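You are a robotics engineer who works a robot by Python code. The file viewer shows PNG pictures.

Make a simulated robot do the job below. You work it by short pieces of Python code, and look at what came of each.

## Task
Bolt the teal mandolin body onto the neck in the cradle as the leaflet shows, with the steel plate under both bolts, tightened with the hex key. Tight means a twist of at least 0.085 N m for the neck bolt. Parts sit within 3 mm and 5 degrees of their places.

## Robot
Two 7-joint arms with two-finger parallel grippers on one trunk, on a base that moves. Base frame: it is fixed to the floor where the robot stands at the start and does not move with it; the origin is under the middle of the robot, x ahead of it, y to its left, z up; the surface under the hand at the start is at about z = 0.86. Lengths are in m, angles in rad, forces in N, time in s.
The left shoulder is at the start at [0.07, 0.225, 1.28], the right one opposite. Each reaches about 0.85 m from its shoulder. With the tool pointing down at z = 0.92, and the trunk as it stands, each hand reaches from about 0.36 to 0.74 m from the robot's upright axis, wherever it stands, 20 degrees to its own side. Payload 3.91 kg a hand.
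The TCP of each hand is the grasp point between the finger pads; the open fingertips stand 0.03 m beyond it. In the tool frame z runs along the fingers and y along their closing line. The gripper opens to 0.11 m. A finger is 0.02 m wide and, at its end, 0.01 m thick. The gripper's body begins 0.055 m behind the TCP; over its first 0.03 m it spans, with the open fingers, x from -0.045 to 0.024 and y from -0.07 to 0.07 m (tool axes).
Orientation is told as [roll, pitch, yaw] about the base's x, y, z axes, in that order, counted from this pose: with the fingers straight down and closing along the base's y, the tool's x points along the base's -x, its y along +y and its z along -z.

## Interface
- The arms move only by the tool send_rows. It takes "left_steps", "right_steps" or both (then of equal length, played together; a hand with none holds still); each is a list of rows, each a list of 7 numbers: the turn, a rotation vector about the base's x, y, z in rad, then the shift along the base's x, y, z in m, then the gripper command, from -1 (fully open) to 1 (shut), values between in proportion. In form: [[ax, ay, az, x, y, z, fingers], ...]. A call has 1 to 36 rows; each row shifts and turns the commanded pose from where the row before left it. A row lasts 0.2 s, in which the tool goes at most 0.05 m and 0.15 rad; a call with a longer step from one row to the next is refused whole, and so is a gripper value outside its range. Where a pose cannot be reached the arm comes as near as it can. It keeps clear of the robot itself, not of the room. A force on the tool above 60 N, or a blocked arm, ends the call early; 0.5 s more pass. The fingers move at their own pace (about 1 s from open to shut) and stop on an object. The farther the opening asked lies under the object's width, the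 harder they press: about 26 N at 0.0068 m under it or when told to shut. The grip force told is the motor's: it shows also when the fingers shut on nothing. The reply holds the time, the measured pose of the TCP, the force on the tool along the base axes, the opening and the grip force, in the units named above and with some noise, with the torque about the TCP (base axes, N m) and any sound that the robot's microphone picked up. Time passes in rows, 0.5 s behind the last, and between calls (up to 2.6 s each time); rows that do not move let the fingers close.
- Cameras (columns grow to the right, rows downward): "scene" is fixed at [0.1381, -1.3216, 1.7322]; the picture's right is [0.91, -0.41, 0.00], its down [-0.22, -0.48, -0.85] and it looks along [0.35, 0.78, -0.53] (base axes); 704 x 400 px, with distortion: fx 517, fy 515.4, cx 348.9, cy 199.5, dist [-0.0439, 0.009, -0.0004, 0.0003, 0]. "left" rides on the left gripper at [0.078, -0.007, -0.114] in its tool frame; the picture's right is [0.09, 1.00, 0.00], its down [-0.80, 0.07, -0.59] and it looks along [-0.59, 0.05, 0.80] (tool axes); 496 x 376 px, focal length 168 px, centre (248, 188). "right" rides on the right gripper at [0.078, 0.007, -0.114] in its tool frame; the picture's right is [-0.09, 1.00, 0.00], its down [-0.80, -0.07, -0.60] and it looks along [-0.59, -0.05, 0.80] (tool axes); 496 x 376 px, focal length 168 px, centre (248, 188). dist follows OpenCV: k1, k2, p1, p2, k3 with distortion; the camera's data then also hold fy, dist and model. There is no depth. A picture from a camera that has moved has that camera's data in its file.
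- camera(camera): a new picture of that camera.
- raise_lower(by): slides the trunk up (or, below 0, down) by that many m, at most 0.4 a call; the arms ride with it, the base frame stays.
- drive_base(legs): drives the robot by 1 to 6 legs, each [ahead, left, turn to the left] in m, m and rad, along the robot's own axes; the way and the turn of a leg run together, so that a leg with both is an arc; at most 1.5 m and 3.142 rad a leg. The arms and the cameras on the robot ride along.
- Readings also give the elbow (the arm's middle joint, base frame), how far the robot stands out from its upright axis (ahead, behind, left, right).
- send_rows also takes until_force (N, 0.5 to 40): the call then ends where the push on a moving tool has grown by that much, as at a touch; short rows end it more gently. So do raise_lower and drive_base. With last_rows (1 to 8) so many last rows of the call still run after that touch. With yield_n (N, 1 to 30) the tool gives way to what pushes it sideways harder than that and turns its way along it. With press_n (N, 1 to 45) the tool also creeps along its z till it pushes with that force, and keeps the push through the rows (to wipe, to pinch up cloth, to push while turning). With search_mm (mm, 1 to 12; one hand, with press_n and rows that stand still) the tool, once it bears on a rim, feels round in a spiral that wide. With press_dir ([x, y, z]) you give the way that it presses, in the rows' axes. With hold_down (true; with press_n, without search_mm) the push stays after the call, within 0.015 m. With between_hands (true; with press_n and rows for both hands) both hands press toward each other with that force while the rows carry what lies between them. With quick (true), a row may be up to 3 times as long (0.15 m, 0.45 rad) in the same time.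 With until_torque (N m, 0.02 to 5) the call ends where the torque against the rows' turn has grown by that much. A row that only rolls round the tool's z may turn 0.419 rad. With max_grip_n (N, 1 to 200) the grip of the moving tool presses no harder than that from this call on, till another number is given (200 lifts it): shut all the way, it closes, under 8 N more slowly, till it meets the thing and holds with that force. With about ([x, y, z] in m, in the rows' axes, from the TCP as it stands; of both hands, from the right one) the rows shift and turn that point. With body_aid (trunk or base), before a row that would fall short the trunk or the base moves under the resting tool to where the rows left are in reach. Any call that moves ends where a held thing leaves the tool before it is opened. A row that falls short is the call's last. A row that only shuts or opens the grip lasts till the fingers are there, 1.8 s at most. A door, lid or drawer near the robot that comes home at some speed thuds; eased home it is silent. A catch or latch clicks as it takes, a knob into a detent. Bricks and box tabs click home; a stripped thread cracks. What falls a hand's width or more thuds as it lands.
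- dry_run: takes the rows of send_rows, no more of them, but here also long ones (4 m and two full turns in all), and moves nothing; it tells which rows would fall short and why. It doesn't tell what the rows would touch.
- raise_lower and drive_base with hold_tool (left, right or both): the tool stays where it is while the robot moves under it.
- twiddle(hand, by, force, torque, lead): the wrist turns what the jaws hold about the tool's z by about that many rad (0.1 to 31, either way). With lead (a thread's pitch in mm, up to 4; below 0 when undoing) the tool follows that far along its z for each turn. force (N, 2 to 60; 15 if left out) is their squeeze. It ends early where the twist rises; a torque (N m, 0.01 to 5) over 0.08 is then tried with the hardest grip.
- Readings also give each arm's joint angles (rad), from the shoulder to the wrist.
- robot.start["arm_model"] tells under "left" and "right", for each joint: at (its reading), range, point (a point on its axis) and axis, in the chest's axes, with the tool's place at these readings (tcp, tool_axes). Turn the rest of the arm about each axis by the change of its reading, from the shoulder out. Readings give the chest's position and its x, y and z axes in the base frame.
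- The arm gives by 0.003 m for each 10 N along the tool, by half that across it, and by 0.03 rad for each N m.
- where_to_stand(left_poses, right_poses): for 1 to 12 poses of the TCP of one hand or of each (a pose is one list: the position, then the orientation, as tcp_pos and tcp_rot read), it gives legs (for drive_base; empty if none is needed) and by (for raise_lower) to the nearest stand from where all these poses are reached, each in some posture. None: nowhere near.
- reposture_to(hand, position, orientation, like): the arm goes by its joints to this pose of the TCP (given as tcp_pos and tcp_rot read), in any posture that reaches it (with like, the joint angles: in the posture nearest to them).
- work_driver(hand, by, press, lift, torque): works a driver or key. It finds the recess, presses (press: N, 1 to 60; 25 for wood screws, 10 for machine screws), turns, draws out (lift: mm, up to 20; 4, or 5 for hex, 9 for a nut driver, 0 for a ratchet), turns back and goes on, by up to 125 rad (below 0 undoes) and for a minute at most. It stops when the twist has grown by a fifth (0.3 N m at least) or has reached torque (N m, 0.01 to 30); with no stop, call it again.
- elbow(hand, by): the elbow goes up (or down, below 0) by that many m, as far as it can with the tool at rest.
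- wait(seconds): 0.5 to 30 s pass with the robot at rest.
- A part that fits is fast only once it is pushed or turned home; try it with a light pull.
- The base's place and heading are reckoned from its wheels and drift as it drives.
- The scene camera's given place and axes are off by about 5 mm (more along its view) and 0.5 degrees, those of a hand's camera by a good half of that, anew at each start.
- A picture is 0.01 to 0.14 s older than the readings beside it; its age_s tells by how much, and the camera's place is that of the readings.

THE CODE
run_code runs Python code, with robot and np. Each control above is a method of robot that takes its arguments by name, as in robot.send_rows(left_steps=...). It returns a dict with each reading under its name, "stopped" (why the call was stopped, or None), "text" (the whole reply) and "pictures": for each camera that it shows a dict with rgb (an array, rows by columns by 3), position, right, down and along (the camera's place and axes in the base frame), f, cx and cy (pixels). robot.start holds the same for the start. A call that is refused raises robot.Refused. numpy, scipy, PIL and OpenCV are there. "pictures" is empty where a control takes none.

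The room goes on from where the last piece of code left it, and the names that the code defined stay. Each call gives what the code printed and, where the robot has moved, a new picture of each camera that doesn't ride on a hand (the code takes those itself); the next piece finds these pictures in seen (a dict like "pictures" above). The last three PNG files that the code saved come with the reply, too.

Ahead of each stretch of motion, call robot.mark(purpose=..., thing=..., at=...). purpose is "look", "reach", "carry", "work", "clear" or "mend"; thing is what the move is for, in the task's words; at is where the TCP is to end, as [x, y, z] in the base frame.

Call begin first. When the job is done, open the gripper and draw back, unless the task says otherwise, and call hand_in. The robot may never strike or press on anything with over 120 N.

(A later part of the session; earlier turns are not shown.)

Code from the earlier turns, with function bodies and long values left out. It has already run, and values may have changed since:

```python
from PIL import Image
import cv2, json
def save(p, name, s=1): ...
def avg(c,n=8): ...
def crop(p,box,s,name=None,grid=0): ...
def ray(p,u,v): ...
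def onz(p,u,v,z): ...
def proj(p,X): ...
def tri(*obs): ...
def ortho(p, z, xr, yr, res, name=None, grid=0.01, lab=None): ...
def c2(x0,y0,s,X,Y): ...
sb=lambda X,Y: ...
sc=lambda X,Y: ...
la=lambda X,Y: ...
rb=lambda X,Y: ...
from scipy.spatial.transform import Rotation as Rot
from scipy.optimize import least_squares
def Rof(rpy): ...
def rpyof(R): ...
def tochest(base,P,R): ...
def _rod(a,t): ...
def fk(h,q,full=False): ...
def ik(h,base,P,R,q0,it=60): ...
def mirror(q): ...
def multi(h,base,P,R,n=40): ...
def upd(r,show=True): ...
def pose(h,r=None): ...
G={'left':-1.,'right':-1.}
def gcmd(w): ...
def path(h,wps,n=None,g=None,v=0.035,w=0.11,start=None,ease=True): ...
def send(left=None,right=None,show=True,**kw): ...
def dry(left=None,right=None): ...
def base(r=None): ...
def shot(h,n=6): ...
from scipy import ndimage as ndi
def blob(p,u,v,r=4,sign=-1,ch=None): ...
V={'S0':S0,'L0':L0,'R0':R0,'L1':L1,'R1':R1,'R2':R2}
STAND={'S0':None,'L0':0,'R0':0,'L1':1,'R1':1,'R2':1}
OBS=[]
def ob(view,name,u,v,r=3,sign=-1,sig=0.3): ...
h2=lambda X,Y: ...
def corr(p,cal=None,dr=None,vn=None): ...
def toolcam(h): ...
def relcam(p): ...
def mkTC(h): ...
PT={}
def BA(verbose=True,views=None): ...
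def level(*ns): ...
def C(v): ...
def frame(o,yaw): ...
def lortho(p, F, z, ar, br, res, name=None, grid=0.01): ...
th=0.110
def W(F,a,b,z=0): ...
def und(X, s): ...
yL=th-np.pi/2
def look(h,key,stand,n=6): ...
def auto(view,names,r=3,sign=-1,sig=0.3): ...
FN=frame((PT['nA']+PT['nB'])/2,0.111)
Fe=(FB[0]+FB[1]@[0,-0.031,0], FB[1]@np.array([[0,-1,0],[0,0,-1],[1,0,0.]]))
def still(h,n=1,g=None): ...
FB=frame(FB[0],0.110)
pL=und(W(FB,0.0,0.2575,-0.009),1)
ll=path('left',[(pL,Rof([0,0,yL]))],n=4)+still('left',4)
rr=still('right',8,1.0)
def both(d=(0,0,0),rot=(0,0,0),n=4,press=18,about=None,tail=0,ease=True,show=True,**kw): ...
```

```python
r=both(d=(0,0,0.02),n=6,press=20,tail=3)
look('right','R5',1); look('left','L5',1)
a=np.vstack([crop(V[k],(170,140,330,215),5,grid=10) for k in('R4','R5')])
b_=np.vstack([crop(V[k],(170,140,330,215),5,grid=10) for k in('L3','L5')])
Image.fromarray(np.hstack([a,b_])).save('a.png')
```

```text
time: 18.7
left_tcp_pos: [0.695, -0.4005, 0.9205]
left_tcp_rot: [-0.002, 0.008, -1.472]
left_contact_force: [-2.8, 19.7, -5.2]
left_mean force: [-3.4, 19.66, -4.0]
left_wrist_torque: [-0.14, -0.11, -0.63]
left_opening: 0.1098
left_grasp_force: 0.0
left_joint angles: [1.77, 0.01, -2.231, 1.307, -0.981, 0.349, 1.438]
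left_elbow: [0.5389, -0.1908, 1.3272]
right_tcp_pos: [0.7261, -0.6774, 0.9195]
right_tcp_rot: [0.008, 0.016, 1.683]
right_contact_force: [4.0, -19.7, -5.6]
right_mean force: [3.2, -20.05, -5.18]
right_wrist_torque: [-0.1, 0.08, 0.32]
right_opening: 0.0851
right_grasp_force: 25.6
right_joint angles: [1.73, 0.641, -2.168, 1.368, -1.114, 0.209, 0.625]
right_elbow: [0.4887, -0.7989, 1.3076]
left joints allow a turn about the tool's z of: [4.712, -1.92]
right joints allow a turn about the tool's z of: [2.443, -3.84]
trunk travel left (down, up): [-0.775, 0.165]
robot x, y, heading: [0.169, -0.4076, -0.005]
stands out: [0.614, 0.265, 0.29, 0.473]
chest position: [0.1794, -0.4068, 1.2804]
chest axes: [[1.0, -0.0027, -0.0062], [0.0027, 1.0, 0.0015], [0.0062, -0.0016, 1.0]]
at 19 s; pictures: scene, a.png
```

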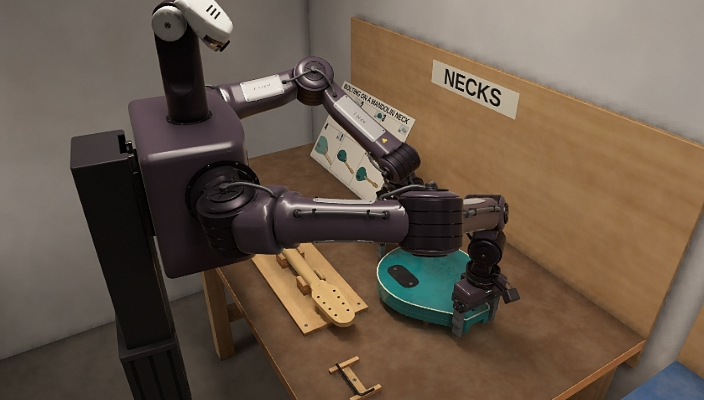

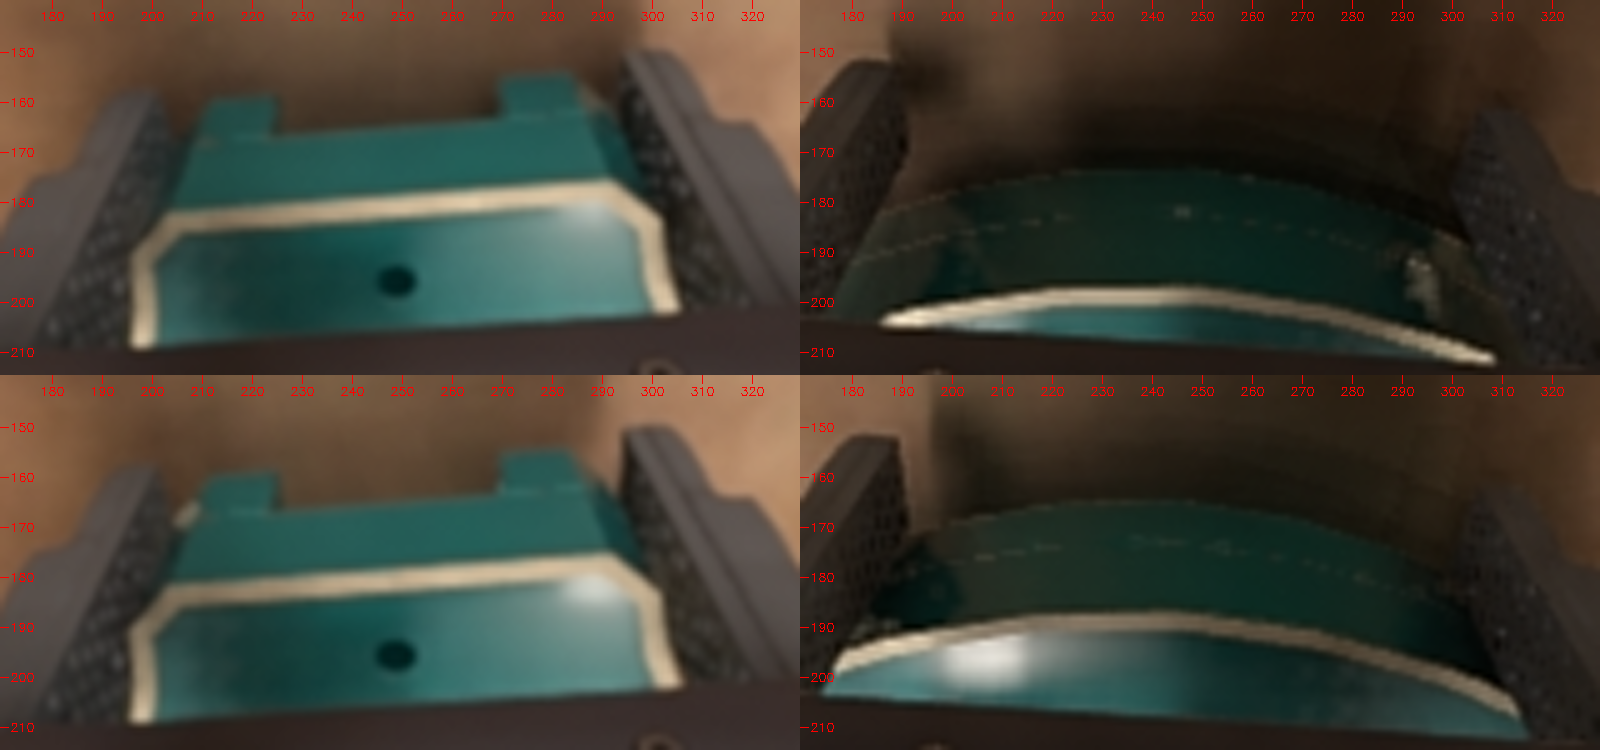

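```python
def both_path(pts,rot=(0,0,0),n=None,press=20,tail=0,v=0.025,show=True,**kw):
    P0,R0_=pose('right'); wps=[(P0+np.array(p),None) for p in pts]
    wps[0]=(wps[0][0],Rot.from_rotvec(rot).as_matrix()@R0_)
    rows=[r[:6] for r in path('right',wps,n=n,v=v)]+[[0.]*6]*tail
    ab=(pose('left')[0]-pose('right')[0])/2
    return send([r+[G['left']] for r in rows],[r+[G['right']] for r in rows],between_hands=True,press_n=press,about=[float(x) for x in ab],show=show,**kw)
robot.mark(purpose='carry',thing='teal mandolin body',at=[0.43,-0.187,0.98])
r=both_path([(-0.005,0.005,0.04),(-0.03,0.035,0.06),(-0.155,0.195,0.06)],rot=(0,-0.014,0),v=0.022)
```

```text
time: 22.8
left_tcp_pos: [0.5439, -0.226, 0.9835]
left_tcp_rot: [0.013, 0.003, -1.458]
left_contact_force: [0.0, 0.1, 0.1]
left_wrist_torque: [-0.02, -0.02, -0.01]
left_opening: 0.1098
left_grasp_force: 0.1
left_joint angles: [2.066, 0.803, -2.258, 2.244, -1.11, 0.058, 1.454]
left_elbow: [0.444, 0.0255, 1.3736]
right_tcp_pos: [0.5772, -0.4816, 0.9859]
right_tcp_rot: [-0.03, 0.044, 1.637]
right_contact_force: [17.9, -41.9, 8.6]
right_wrist_torque: [-0.63, -0.4, -0.92]
right_opening: 0.0798
right_grasp_force: 25.3
right_joint angles: [1.766, 0.415, -1.874, 1.962, -1.346, 0.038, 1.457]
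right_elbow: [0.5196, -0.7359, 1.328]
left joints allow a turn about the tool's z of: [4.538, -1.571]
right joints allow a turn about the tool's z of: [1.571, -4.712]
trunk travel left (down, up): [-0.775, 0.165]
robot x, y, heading: [0.1691, -0.4078, -0.005]
stands out: [0.461, 0.265, 0.497, 0.405]
chest position: [0.1798, -0.4133, 1.2789]
chest axes: [[1.0, -0.0033, -0.0067], [0.0033, 1.0, 0.0072], [0.0067, -0.0072, 1.0]]
at 23 s; pictures: scene
```

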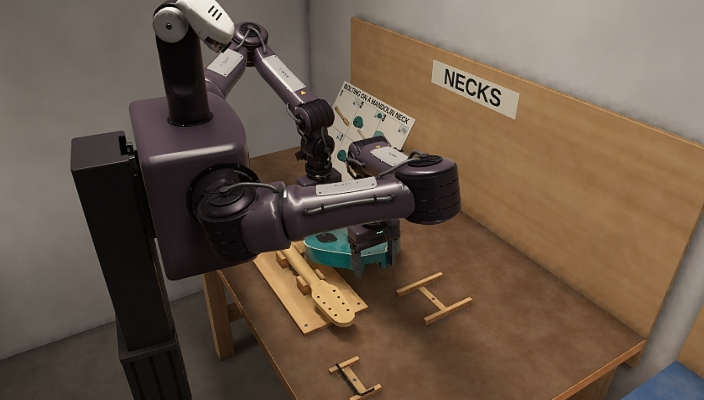

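```python
print(r['stopped'])
look('right','R6',1); look('left','L6',1); S6=avg('scene',6); S6['cam']='scene'; V['S6']=S6; STAND['S6']=None
save(V['L6'],'a.png',2); save(V['R6'],'b.png',2); crop(S6,(240,130,480,340),5,'c.png',10)
```

```text
None
at 23 s; pictures: a.png, b.png, c.png
```

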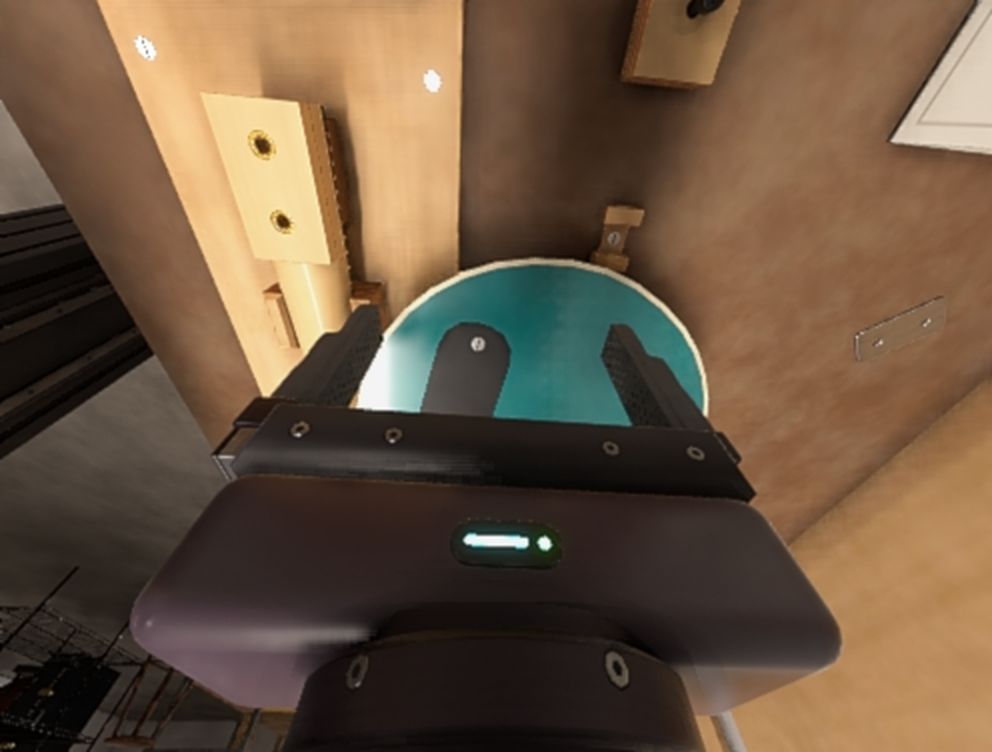

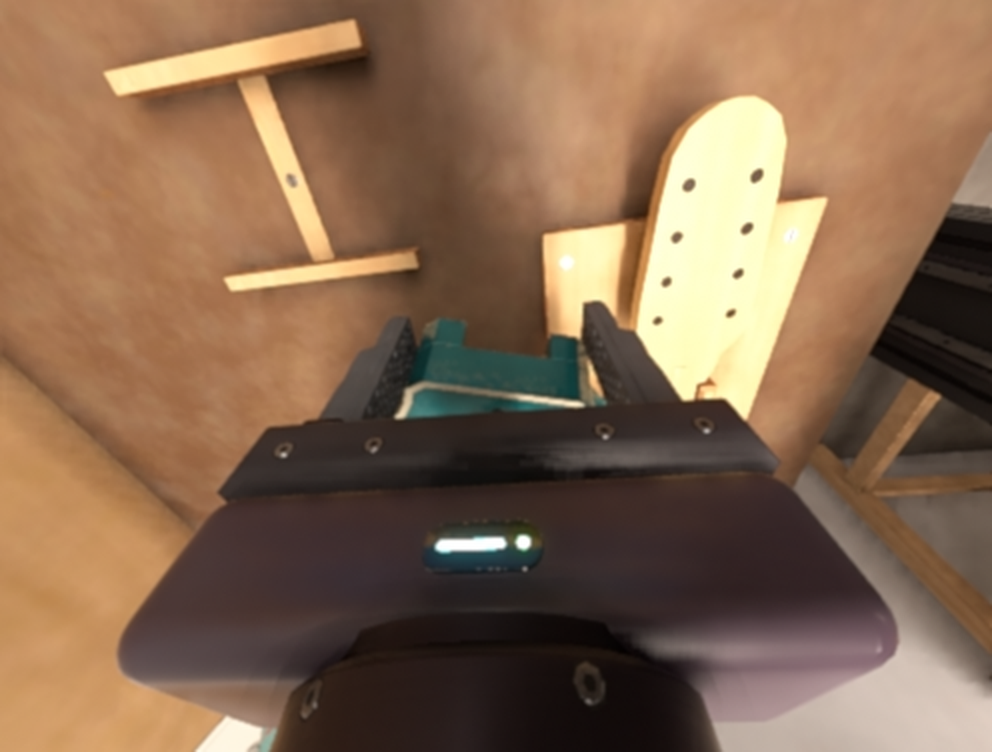

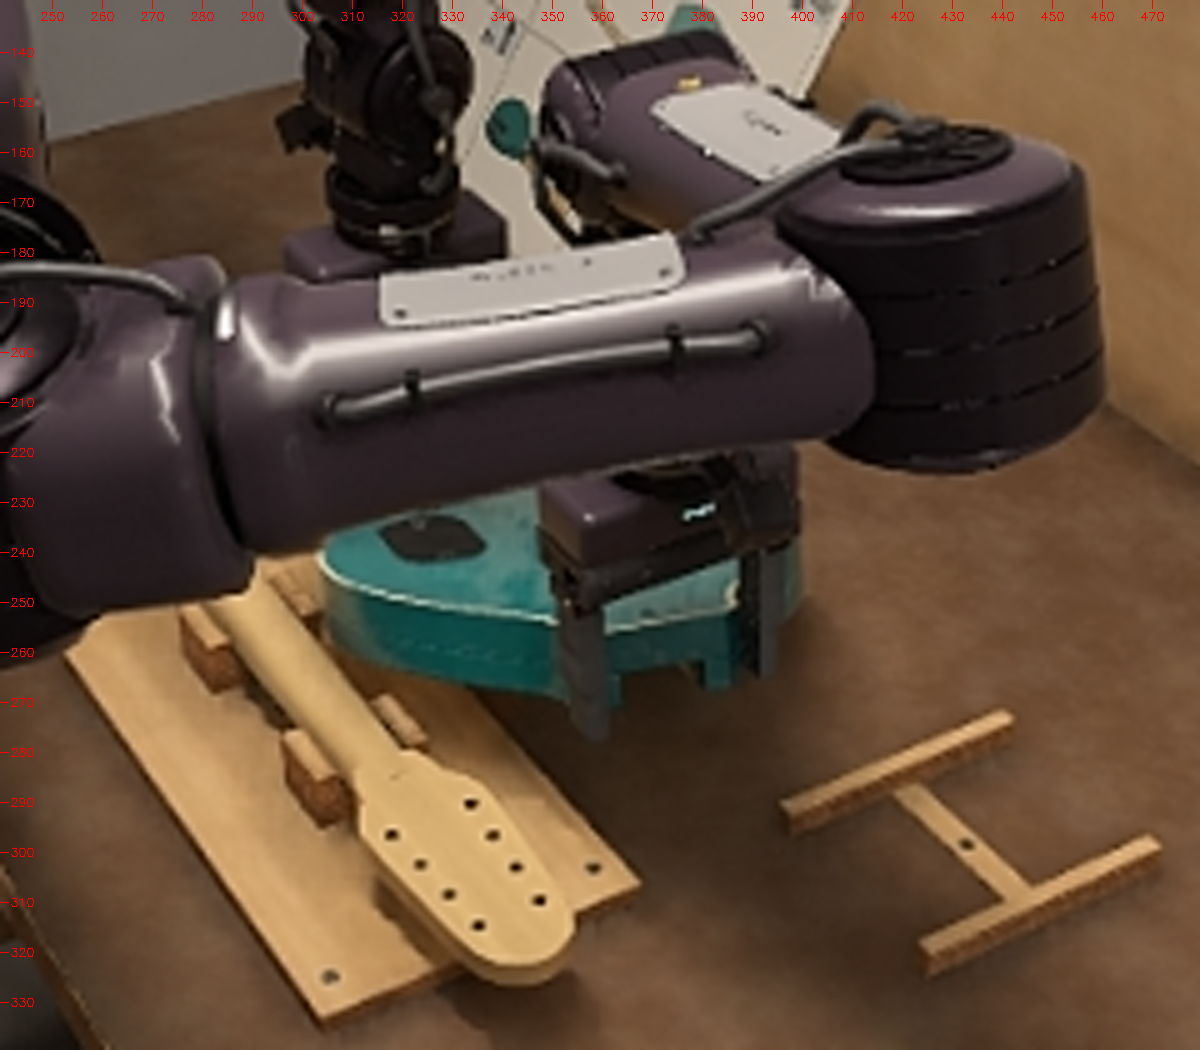

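```python
# outline model (centre line of the white binding) from the picture taken before the pick
q=C('L1'); im=lortho(q,FB,0,(-0.14,0.14),(-0.05,0.28),0.0003,None,0).astype(float)
wh=im[...,0]+im[...,2]*0.5
cen=np.array([0,0.125]); OUT=[]
for ang in np.linspace(-np.pi,0,61):
    d=np.array([np.sin(ang),np.cos(ang)]); rs=np.arange(0.09,0.17,0.0002); pts=cen+rs[:,None]*d
    v=ndi.map_coordinates(np.minimum(im[...,0],im[...,2]),[(0.14-pts[:,0])/0.0003,(0.28-pts[:,1])/0.0003],order=1,mode='nearest')
    ok=(np.hypot(pts[:,0]+0.063,pts[:,1]-0.19)>0.012)&(np.hypot(pts[:,0]+0.063,pts[:,1]-0.126)>0.012); v=v*ok
    w=np.clip(v-0.85*v.max(),0,None); OUT.append(cen+d*(w@rs)/w.sum())
OUT=np.array(OUT); OUT[:,0]-=0.0004; OUT=np.vstack([OUT,OUT[::-1][1:]*[-1,1]]); OUT3=np.c_[OUT,np.zeros(len(OUT))]
print((OUT[::4]*1000).round(0).tolist()[:16])
def loc(F,X): return (np.array(X)-F[0])@F[1]
c1b=loc(FB,PT['c1']); c2b=loc(FB,PT['c2']); print(c1b,c2b)
def ridge(p,uv,nrm,half=4):
    g=np.minimum(p['rgb'][...,0],p['rgb'][...,2]).astype(float); s=np.arange(-half,half+.01,.1); P=uv+s[:,None]*nrm
    v=ndi.map_coordinates(g,[P[:,1],P[:,0]],order=1,mode='nearest'); w=np.clip(v-(v.min()+0.6*(v.max()-v.min())),0,None)
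    return uv+nrm*(w@s)/max(w.sum(),1e-9), v.max()-np.median(v)
def poseF(x): return (x[:3],Rot.from_euler('xyz',x[3:]).as_matrix())
def dense(F,n=6):
    t=np.linspace(0,len(OUT3)-1,len(OUT3)*n); return np.stack([np.interp(t,np.arange(len(OUT3)),OUT3[:,k]) for k in range(3)],1)@F[1].T+F[0]
def fitbody(x0,edge,pts):
    def f(x):
        F=poseF(x); D=dense(F); r=[]
        for v,uvs in edge.items():
            U=proj(C(v),D)
            for uv in uvs:
                i=np.argmin(((U[:-1]-uv)**2).sum(1)); t=U[i+1]-U[i]; t/=np.linalg.norm(t)+1e-12; r.append((uv[0]-U[i][0])*t[1]-(uv[1]-U[i][1])*t[0])
        for v,X,uv in pts: r+=list(proj(C(v),F[0]+F[1]@np.array(X))[0]-uv)
        return np.array(r)
    s=least_squares(f,x0,x_scale=0.01,loss='soft_l1'); return s.x,s.fun
def draw(v,F,box,s,extra=None):
    im=crop(V[v],box,s); q=C(v)
    for z in(0,-0.038):
        for u in proj(q,(OUT3+[0,0,z])@F[1].T+F[0]): cv2.circle(im,(int((u[0]-box[0]+.5)*s),int((u[1]-box[1]+.5)*s)),2,(255,0,0) if z==0 else (255,255,0),-1)
    return im
eL=[h2(*p) for p in [(400,317),(440,282),(490,264),(540,260),(590,267),(640,291),(680,325),(702,365),(707,405)]]
eS=[c2(240,130,5,*p) for p in [(323,562),(360,586),(430,605),(520,618),(630,626),(700,612)]]
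eR=[h2(*p) for p in [(440,387),(490,393),(540,399),(404,403)]]
pts=[('L6',c1b,blob(V['L6'],*h2(478,344),4,1)),('R6',[0.0205,-0.031,-0.022],h2(461,345)),('R6',[-0.0205,-0.031,-0.022],h2(549,359))]
xb,res=fitbody(np.array([0.58,-0.46,0.98,-0.3,0,-0.05]),{'L6':eL,'S6':eS,'R6':eR},pts); print(xb,res.round(1))
F6=poseF(xb); Bt=(OUT3+[0,0,-0.038])@F6[1].T+F6[0]
for i in range(0,len(Bt),5): print((OUT[i]*1000).round(),Bt[i],loc(FN,Bt[i]).round(3))
Image.fromarray(draw('L6',F6,(150,100,380,230),5)).save('a.png'); Image.fromarray(draw('S6',F6,(280,200,420,290),8)).save('b.png'); Image.fromarray(draw('R6',F6,(170,140,330,215),7)).save('c.png')
```

```text
[[-0.0, -31.0], [-33.0, -30.0], [-53.0, 7.0], [-71.0, 28.0], [-87.0, 47.0], [-101.0, 67.0], [-114.0, 88.0], [-121.0, 112.0], [-124.0, 138.0], [-122.0, 164.0], [-113.0, 190.0], [-98.0, 213.0], [-77.0, 231.0], [-53.0, 244.0], [-27.0, 252.0], [-0.0, 256.0]]
[-0.064   0.1898 -0.0005] [-0.0637  0.1259 -0.0006]
[ 0.5795 -0.4406  0.9812 -0.3449  0.0173 -0.1396] [-0.2  1.6  0.9  0.2 -0.3 -1.  -0.1  0.5  0.1  0.1 -0.2  0.4  0.6 -0.1
 -0.5  0.  -0.3 -0.3  1.3 -0.4 -0.6 -0.9  1.1  0.1 -0.2]
[ -0. -31.] [ 0.5729 -0.4821  0.9559] [ 0.11  -0.308  0.038]
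[-39. -20.] [ 0.5359 -0.4662  0.9528] [ 0.075 -0.289  0.035]
[-62.  18.] [ 0.5178 -0.4279  0.9404] [ 0.061 -0.248  0.023]
[-83.  42.] [ 0.5001 -0.4023  0.9326] [ 0.046 -0.221  0.015]
[-101.   67.] [ 0.4853 -0.3769  0.9246] [ 0.034 -0.194  0.007]
[-116.   94.] [ 0.4742 -0.3494  0.9156] [ 0.026 -0.166 -0.002]
[-124.  125.] [ 0.4699 -0.3194  0.9053] [ 0.025 -0.135 -0.012]
[-123.  158.] [ 0.4749 -0.2888  0.8942] [ 0.034 -0.105 -0.024]
[-113.  190.] [ 0.4887 -0.2601  0.8831] [ 0.05  -0.078 -0.035]
[-93. 218.] [ 0.5121 -0.2372  0.8734] [ 0.076 -0.058 -0.044]
[-66. 239.] [ 0.5417 -0.2216  0.8659] [ 0.107 -0.046 -0.052]
[-34. 250.] [ 0.5748 -0.2151  0.8614] [ 0.141 -0.043 -0.056]
[ -0. 256.] [ 0.6088 -0.2146  0.8589] [ 0.175 -0.047 -0.059]
[ 34. 250.] [ 0.6421 -0.2245  0.8602] [ 0.207 -0.06  -0.057]
[ 66. 239.] [ 0.6723 -0.2399  0.8636] [ 0.235 -0.079 -0.054]
[ 93. 218.] [ 0.6967 -0.2631  0.8702] [ 0.257 -0.104 -0.047]
[113. 190.] [ 0.7132 -0.2916  0.8791] [ 0.27  -0.135 -0.039]
[123. 158.] [ 0.7189 -0.3231  0.8899] [ 0.272 -0.167 -0.028]
[124. 125.] [ 0.7156 -0.3539  0.901 ] [ 0.266 -0.197 -0.017]
[116.  94.] [ 0.7036 -0.3816  0.9116] [ 0.251 -0.223 -0.006]
[101.  67.] [ 0.6857 -0.4051  0.9211] [ 0.23  -0.244  0.003]
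[83. 42.] [ 0.6648 -0.4255  0.9297] [ 0.207 -0.262  0.012]
[62. 18.] [ 0.641  -0.4452  0.9383] [ 0.181 -0.279  0.021]
[ 39. -20.] [ 0.6135 -0.4771  0.9514] [ 0.15  -0.308  0.034]
[  0. -31.] [ 0.5737 -0.4822  0.9559] [ 0.11  -0.309  0.038]
at 23 s; pictures: a.png, b.png, c.png
```

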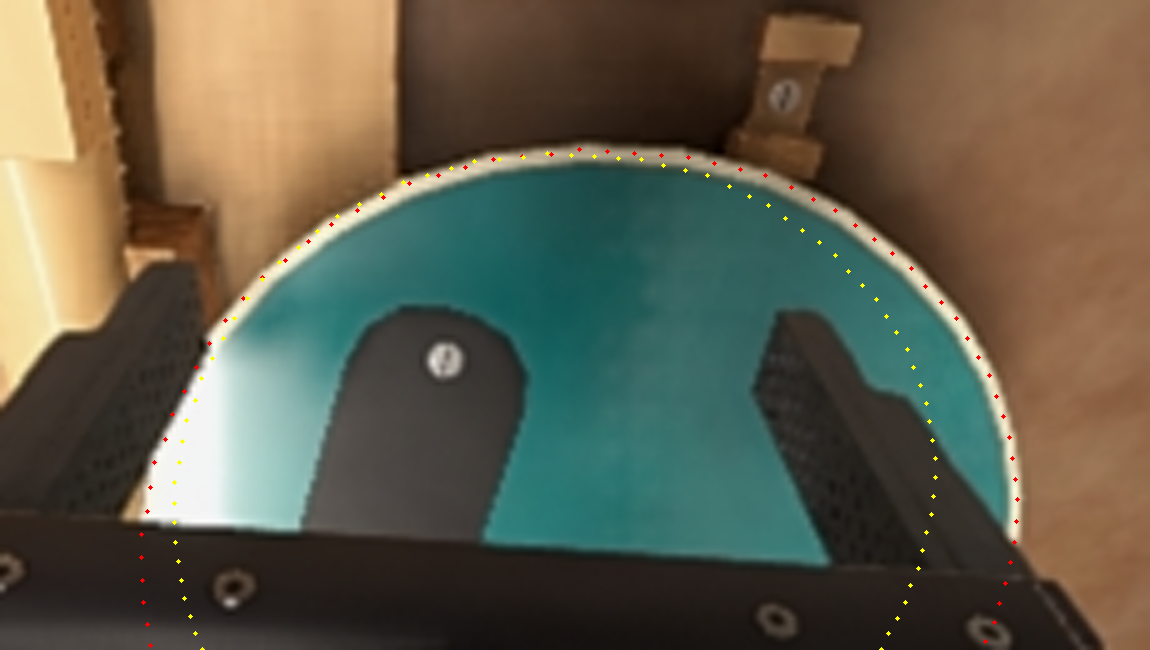

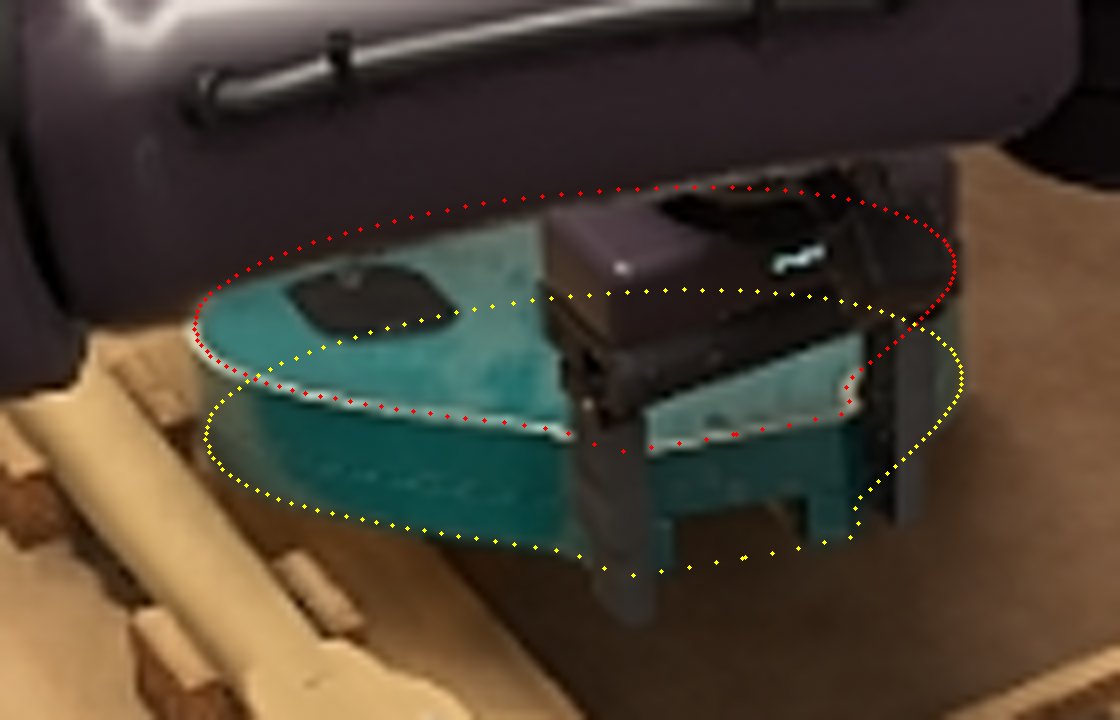

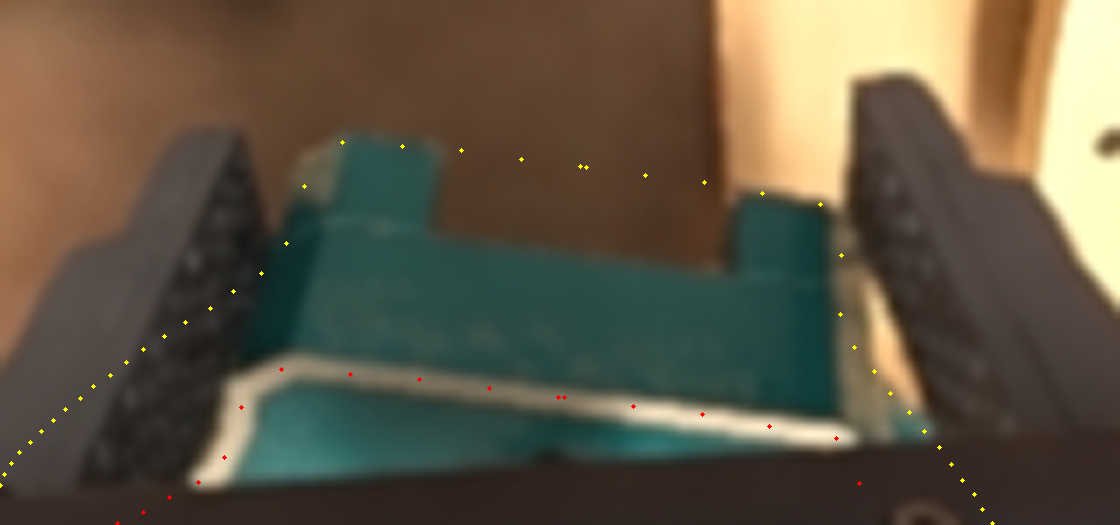

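```python
robot.mark(purpose='mend',thing='teal mandolin body',at=[0.578,-0.482,0.985])
d=np.array([-0.025,0.035,-0.04,0.006,-0.0135,0.002])
rows=[[*map(float,d/5),1.0]]*5+still('right',3)
r=send(right=rows)
look('right','R7',1); look('left','L7',1); S7=avg('scene',6); S7['cam']='scene'; V['S7']=S7; STAND['S7']=None
Image.fromarray(np.vstack([draw('R6',F6,(170,140,330,215),7),draw('R7',F6,(170,140,330,215),7)])).save('c.png')
Image.fromarray(draw('L7',F6,(150,100,380,230),5)).save('a.png')
lortho(C('R6'),frame([0.7,-0.5,0.874],0),0,(-0.2,0.12),(-0.12,0.08),0.0004,'b.png',0.02);
```

```text
time: 24.6
left_tcp_pos: [0.5412, -0.2228, 0.9841]
left_tcp_rot: [0.013, 0.001, -1.458]
left_contact_force: [-0.2, 0.3, 0.6]
left_mean force: [-0.29, -0.15, 0.15]
left_wrist_torque: [-0.01, -0.02, 0.01]
left_opening: 0.1098
left_grasp_force: 0.1
left_joint angles: [2.065, 0.791, -2.253, 2.241, -1.112, 0.063, 1.464]
left_elbow: [0.4451, 0.021, 1.3744]
right_tcp_pos: [0.5769, -0.4823, 0.9858]
right_tcp_rot: [0.003, 0.045, 1.641]
right_contact_force: [6.8, -15.1, -0.9]
right_mean force: [7.05, -18.02, -0.44]
right_wrist_torque: [-0.41, -0.61, 0.06]
right_opening: 0.0791
right_grasp_force: 24.7
right_joint angles: [1.871, 0.396, -1.997, 1.958, -1.234, 0.136, 1.449]
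right_elbow: [0.5127, -0.7295, 1.3536]
right joints allow a turn about the tool's z of: [1.571, -4.712]
trunk travel left (down, up): [-0.775, 0.165]
robot x, y, heading: [0.169, -0.4076, -0.005]
stands out: [0.464, 0.265, 0.501, 0.397]
chest position: [0.1783, -0.4076, 1.279]
chest axes: [[1.0, -0.0027, -0.0053], [0.0027, 1.0, 0.0025], [0.0053, -0.0025, 1.0]]
at 25 s; pictures: scene, c.png, a.png, b.png
```

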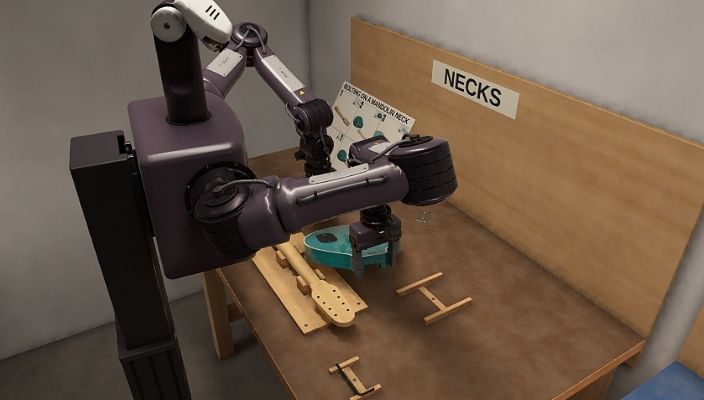

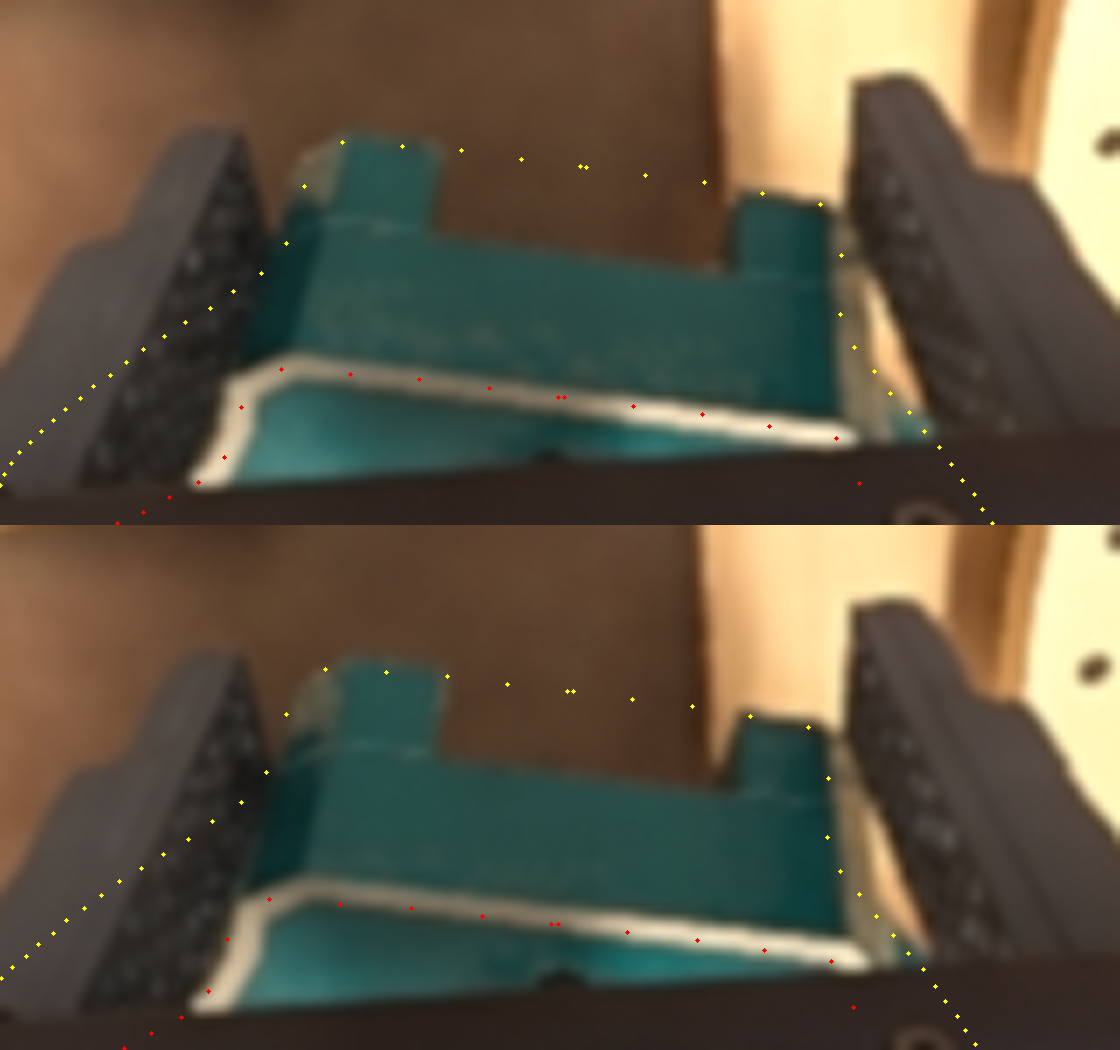

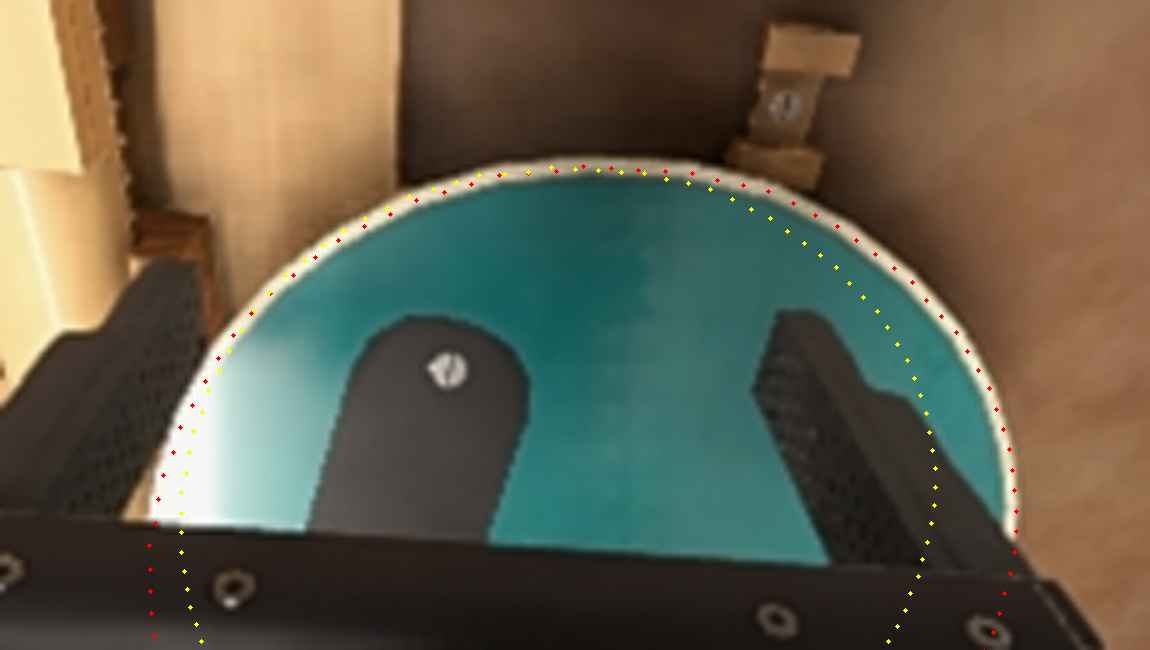

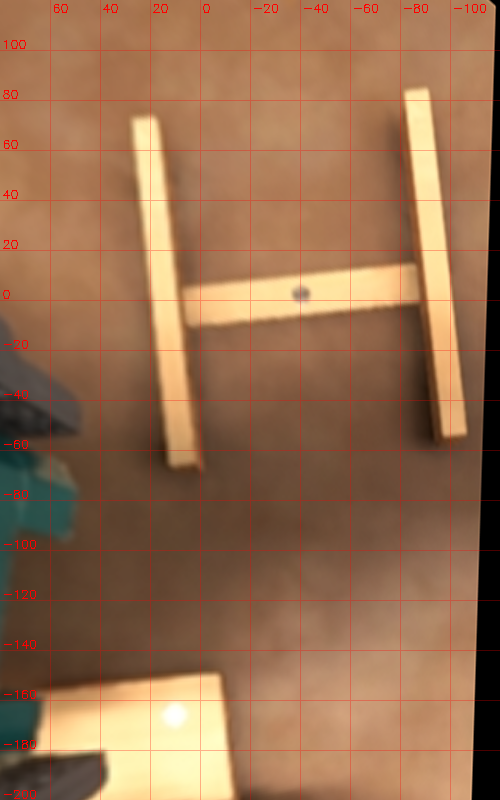

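```python
eL=[c2(150,100,5,*p) for p in [(222,335),(300,268),(400,210),(500,178),(600,165),(700,170),(800,200),(900,265),(985,370),(1013,490)]]
eR=[c2(170,140,7,p[0],p[1]-525) for p in [(330,889),(450,903),(620,922),(780,943),(228,975)]]
pts=[('L7',c1b,blob(V['L7'],*c2(150,100,5,449,369),4,1)),('R7',[0.0205,-0.031,-0.022],c2(170,140,7,440,757-525)),('R7',[-0.0205,-0.031,-0.022],c2(170,140,7,728,790-525))]
xb,res=fitbody(xb,{'L7':eL,'S7':eS,'R7':eR},pts); print(xb,res.round(1)); F7=poseF(xb)
ZT=0.8595
def ground(X):
    X=np.atleast_2d(X); l=(X-FN[0])@FN[1]; z=np.full(len(X),ZT)
    z[(np.abs(l[:,0])<0.082)&(l[:,1]>-0.322)&(l[:,1]<0.2)]=0.8707
    r=(X-[0.703,-0.485,0])@_rod([0,0,1],0.108)
    z[(np.abs(r[:,0])<0.07)&(np.abs(r[:,1])<0.005)]=0.874
    return z
from matplotlib.path import Path as MP
```

```text
[ 0.5778 -0.4404  0.9798 -0.3254  0.0204 -0.148 ] [ 1.1 -0.4 -0.8 -0.9 -0.1  0.4  0.4  0.5  0.3 -1.   0.1  0.1  0.4  0.1
 -0.8 -1.2  0.3 -0.4 -0.2  0.   0.   0.1 -0.1 -2.5 -0.2  1.2  0.8]
Traceback (most recent call last):
  File "code28", line 13, in <module>
    from matplotlib.path import Path as MP
ModuleNotFoundError: No module named 'matplotlib'
at 25 s; pictures: none, as the robot has not moved
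```

```python
from scipy.optimize import linprog
gA,gB=np.meshgrid(np.arange(-0.126,0.127,0.002),np.arange(-0.03,0.258,0.002)); cnt=(OUT*1e4).astype(np.float32).reshape(-1,1,2)
UB=np.array([(a,b,-0.038) for a,b in zip(gA.ravel(),gB.ravel()) if cv2.pointPolygonTest(cnt,(a*1e4,b*1e4),False)>=0 and not(abs(a)<0.0205 and b<0.034)])
Tl=F7[0]+F7[1]@[0,0.2575,-0.038]; print('tail',Tl)
for yaw in(0.0,0.06,0.11,0.16,0.22):
    R=_rod([0,0,1],yaw); o=Tl-R@[0,0.2575,-0.038]; X=UB@R.T+o; g=ground(X)
    s=linprog([1,0,0.135],A_ub=-np.c_[np.ones(len(UB)),UB[:,0],UB[:,1]],b_ub=-g,bounds=[(None,None)]*3)
    z0,sa,sb_=s.x; cts=UB[np.abs(z0+sa*UB[:,0]+sb_*UB[:,1]-g)<1e-6]
    print(yaw,'origin',o[:2],'bottom z at origin %.4f slope a %.3f b %.3f'%(z0,sa,sb_),cts[:,:2].tolist()[:5])
P,R=pose('right'); tips=np.array([[x,y,0.03] for x in(-.01,.01) for y in(-0.05,-0.04,0.04,0.05)])
print('tips in body frame',loc(F7,tips@R.T+P))
```

```text
tail [ 0.6096 -0.2108  0.8615]
0.0 origin [ 0.6096 -0.4683] bottom z at origin 0.8754 slope a -0.060 b -0.047 [[0.038000000000000145, -0.017999999999999988], [0.1000000000000002, 0.21000000000000021], [-0.09199999999999997, 0.21800000000000022]]
0.06 origin [ 0.625  -0.4678] bottom z at origin 0.8753 slope a -0.059 b -0.047 [[0.038000000000000145, -0.01999999999999999], [0.1000000000000002, 0.21000000000000021], [-0.09199999999999997, 0.21400000000000022]]
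0.11 origin [ 0.6378 -0.4667] bottom z at origin 0.8751 slope a -0.058 b -0.046 [[0.03600000000000014, -0.021999999999999992], [0.1000000000000002, 0.21000000000000021], [-0.09599999999999997, 0.21400000000000022]]
0.16 origin [ 0.6506 -0.465 ] bottom z at origin 0.8749 slope a -0.057 b -0.046 [[0.03600000000000014, -0.023999999999999994], [0.1000000000000002, 0.21000000000000021], [-0.09799999999999998, 0.21200000000000022]]
0.22 origin [ 0.6658 -0.4621] bottom z at origin 0.8747 slope a -0.056 b -0.046 [[0.03400000000000014, -0.025999999999999995], [-0.09999999999999998, 0.21000000000000021], [0.1000000000000002, 0.21000000000000021]]
tips in body frame [[ 0.0527 -0.0136 -0.0294]
 [ 0.0429 -0.0156 -0.0303]
 [-0.0352 -0.0316 -0.0371]
 [-0.045  -0.0336 -0.0379]
 [ 0.057  -0.0324 -0.0347]
 [ 0.0472 -0.0344 -0.0356]
 [-0.0309 -0.0504 -0.0424]
 [-0.0406 -0.0524 -0.0432]]
at 25 s; pictures: none, as the robot has not moved
```

```python
from scipy.spatial.transform import Slerp
Rend=_rod([0,0,1],0.11)@Rot.from_euler('xyz',[-0.046,0.058,0]).as_matrix()
P,R=pose('right'); Pl=loc(F7,P); Rl=F7[1].T@R
e0=Rot.from_matrix(F7[1]).as_euler('xyz'); e1=Rot.from_matrix(Rend).as_euler('xyz')
wps=[]; z_off=None
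for t in np.linspace(0,1,9):
    ty=min(1,t*1.5); e=e0+(e1-e0)*np.array([t,t*t,ty]); Rb=Rot.from_euler('xyz',e).as_matrix()
    o=Tl+[0,-0.002*t,0]-Rb@[0,0.2575,-0.038]; X=UB@Rb.T+o; dz=(ground(X)-X[:,2]).max(); o[2]+=dz
    if z_off is None: z_off=dz
    o[2]-=z_off*(1-t)
    print(round(t,2),o,round(dz,4),loc(FN,UB@Rb.T+o)[:,0].min().round(3))
    wps.append((o+Rb@Pl,Rb@Rl))
rows=np.array(path('right',wps[1:],n=24)); rows[:4,:6]+=np.array([-0.008,-0.015,0,0.0025,-0.0065,0])/4
rows=rows.tolist(); dry(right=rows)
robot.mark(purpose='mend',thing='teal mandolin body',at=[float(x) for x in wps[-1][0]])
r=send(right=rows[:20],until_force=15)
look('right','R8',1); look('left','L8',1); save(V['R8'],'a.png',2); save(V['L8'],'b.png',2)
```

```text
0.0 [ 0.5778 -0.4404  0.9798] -0.0028 0.024
0.12 [ 0.5884 -0.4459  0.9714] -0.0027 0.029
0.25 [ 0.5996 -0.4506  0.9631] -0.0023 0.034
0.38 [ 0.6113 -0.4545  0.9549] -0.0018 0.039
0.5 [ 0.6233 -0.4575  0.9469] -0.0009 0.045
0.62 [ 0.6356 -0.4595  0.9384] -0.0003 0.051
0.75 [ 0.6399 -0.4618  0.9298] 0.0002 0.052
0.88 [ 0.6403 -0.4643  0.9214] 0.0009 0.052
1.0 [ 0.6405 -0.4664  0.9132] 0.0019 0.052
every row is in reach
time: 26.0
left_tcp_pos: [0.5422, -0.2217, 0.9836]
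left_tcp_rot: [0.009, -0.002, -1.46]
left_contact_force: [0.7, 0.4, -1.2]
left_wrist_torque: [0.0, -0.02, 0.0]
left_opening: 0.1098
left_grasp_force: 0.1
left_joint angles: [2.063, 0.787, -2.251, 2.236, -1.112, 0.065, 1.464]
left_elbow: [0.4464, 0.022, 1.3751]
right_tcp_pos: [0.5806, -0.4845, 0.979]
right_tcp_rot: [0.021, 0.026, 1.694]
right_contact_force: [-0.2, 0.3, 0.0]
right_wrist_torque: [0.02, 0.06, 0.01]
right_opening: 0.0211
right_grasp_force: 0.1
right_joint angles: [1.859, 0.419, -2.012, 1.937, -1.21, 0.145, 1.358]
right_elbow: [0.5124, -0.7352, 1.3521]
right joints allow a turn about the tool's z of: [1.745, -4.538]
trunk travel left (down, up): [-0.774, 0.166]
robot x, y, heading: [0.1689, -0.4076, -0.003]
stands out: [0.469, 0.265, 0.503, 0.402]
chest position: [0.1762, -0.4046, 1.2801]
chest axes: [[1.0, -0.0023, -0.0035], [0.0023, 1.0, 0.0004], [0.0035, -0.0004, 1.0]]
stopped in row 4 (right hand): the held thing left the tool; the commanded pose is now the measured one
at 26 s; pictures: scene, a.png, b.png
```

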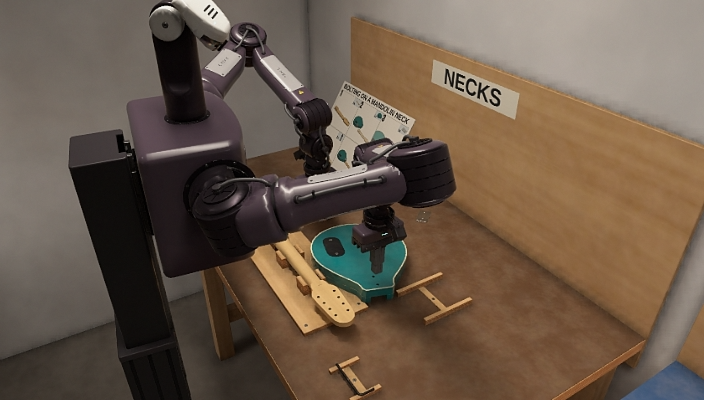

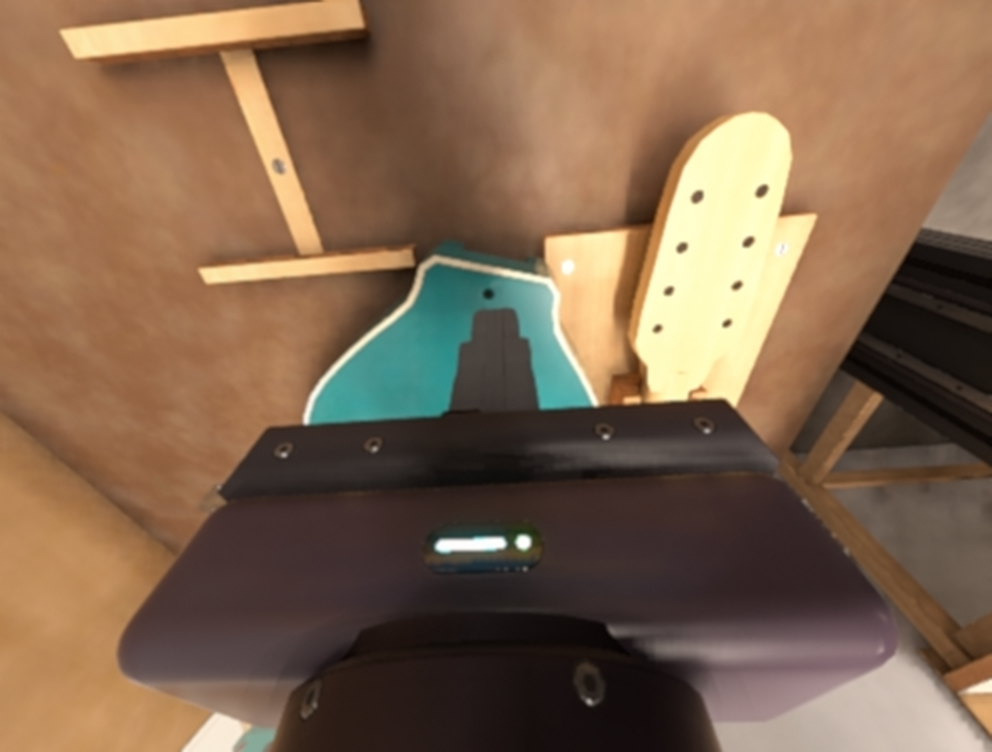

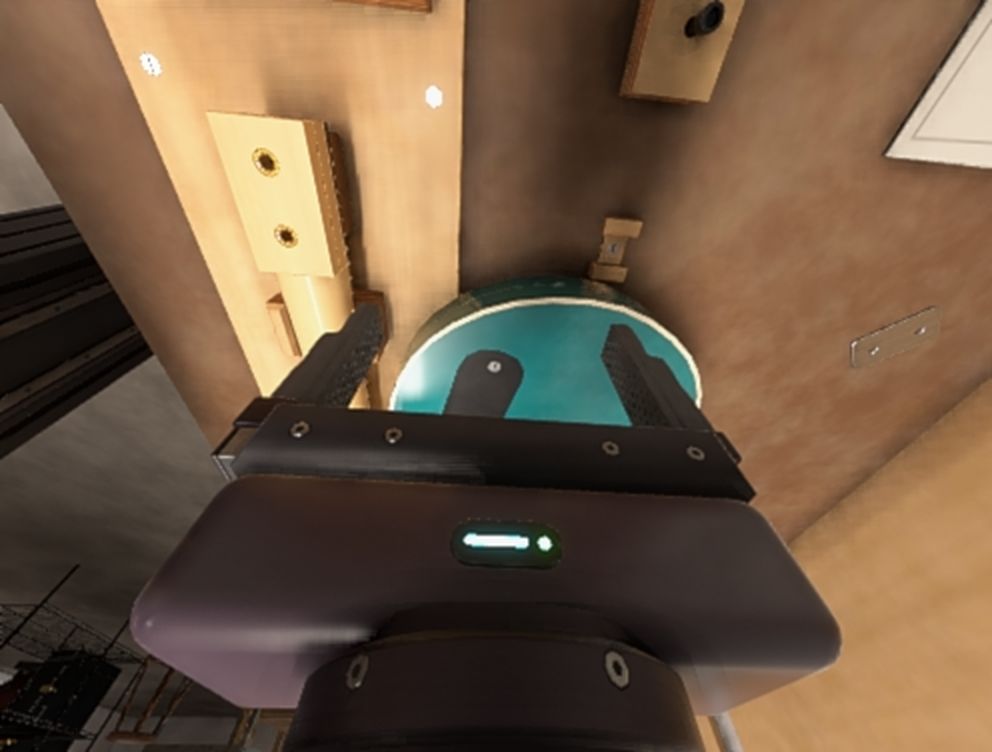

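```python
S8=avg('scene',8); S8['cam']='scene'; V['S8']=S8; STAND['S8']=None
auto('L8',['nA','nB'],5); auto('L8',['s1','s2'],7,1,.4); 
auto('R8',['h%d'%i for i in range(1,9)],5); auto('R8',['s3'],5,1,.5)
auto('S8',['h%d'%i for i in range(1,9)]+['s3','s4'],3)
s=BA()
crop(S8,(290,205,440,320),8,'a.png',10); crop(V['L8'],(180,100,370,215),7,'b.png',10); crop(V['R8'],(140,110,320,220),7,'c.png',10)
```

```text
nA 132.4 81.2 [133.   80.7]
nB 142.3 118.1 [142.9 117.6]
s1 75.6 33.0 [74.9 31.6]
s2 216.2 49.3 [216.5  47.9]
h1 363.1 161.1 [363.  161.3]
h2 368.0 142.2 [368.1 142.4]
h3 373.6 120.4 [373.8 120.6]
h4 380.0 95.3 [380.5  95.1]
h5 328.4 163.9 [328.3 163.9]
h6 334.0 145.1 [334.  145.1]
h7 340.5 123.3 [340.6 123.4]
h8 347.9 98.3 [348.3  97.9]
s3 283.7 132.9 [283.5 133. ]
h1 317.9 296.5 [317.8 296.5]
h2 323.6 302.4 [323.6 302.4]
h3 329.4 308.5 [329.4 308.5]
h4 335.4 314.7 [335.3 314.6]
h5 333.9 290.2 [333.7 290.3]
h6 338.2 296.5 [338.1 296.6]
h7 342.8 303.0 [342.8 303. ]
h8 347.4 309.6 [347.5 309.6]
s3 358.1 303.2 [358.2 303.2]
s4 305.7 324.9 [305.7 324.9]
cost 18.798342562364283 n 300 finger [0.0095 0.03  ]
scene [-0.0006  0.0013  0.0105 -0.0005 -0.0024  0.0016]
left [ 0.0011  0.0006 -0.0025  0.0045 -0.0015 -0.0014]
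right [-0.      0.0012  0.0024 -0.0018 -0.0003  0.0012]
{1: array([-0.0002,  0.0009,  0.001 ])}
L0 rms 0.15 []
L1 rms 0.14 []
L3 rms 0.13 []
L8 rms 0.09 []
R0 rms 0.21 []
R1 rms 0.17 []
R2 rms 0.14 []
R3 rms 0.26 []
R8 rms 0.07 []
S0 rms 0.10 []
S8 rms 0.06 []
[ 0.0229  0.1011 -0.0569 -0.1562 -0.0893 -0.2636 -0.0654  0.2985] [-0.1082  0.013  -0.0535 -0.1323 -0.0739  0.0761 -0.1527  0.2271]
bA [ 0.7214 -0.6364  0.9121]
bB [ 0.725  -0.668   0.9121]
c1 [ 0.6387 -0.4705  0.9116]
c2 [ 0.646  -0.534   0.9115]
h1 [ 0.4405 -0.4693  0.9104]
h2 [ 0.445  -0.493   0.9105]
h3 [ 0.4496 -0.5167  0.9105]
h4 [ 0.4541 -0.5402  0.9105]
h5 [ 0.4823 -0.4648  0.9105]
h6 [ 0.4831 -0.4887  0.9104]
h7 [ 0.484  -0.5128  0.9104]
h8 [ 0.4849 -0.5367  0.9105]
ks [ 0.4355 -0.6805  0.8611]
nA [ 0.4284 -0.1717  0.9172]
nB [ 0.432  -0.2035  0.9173]
rs [ 0.6206 -0.1881  0.8611]
s1 [ 0.355  -0.1477  0.8706]
s2 [ 0.494  -0.1321  0.8705]
s3 [ 0.5338 -0.4892  0.8706]
s4 [ 0.3955 -0.5045  0.8706]
at 26 s; pictures: a.png, b.png, c.png
```

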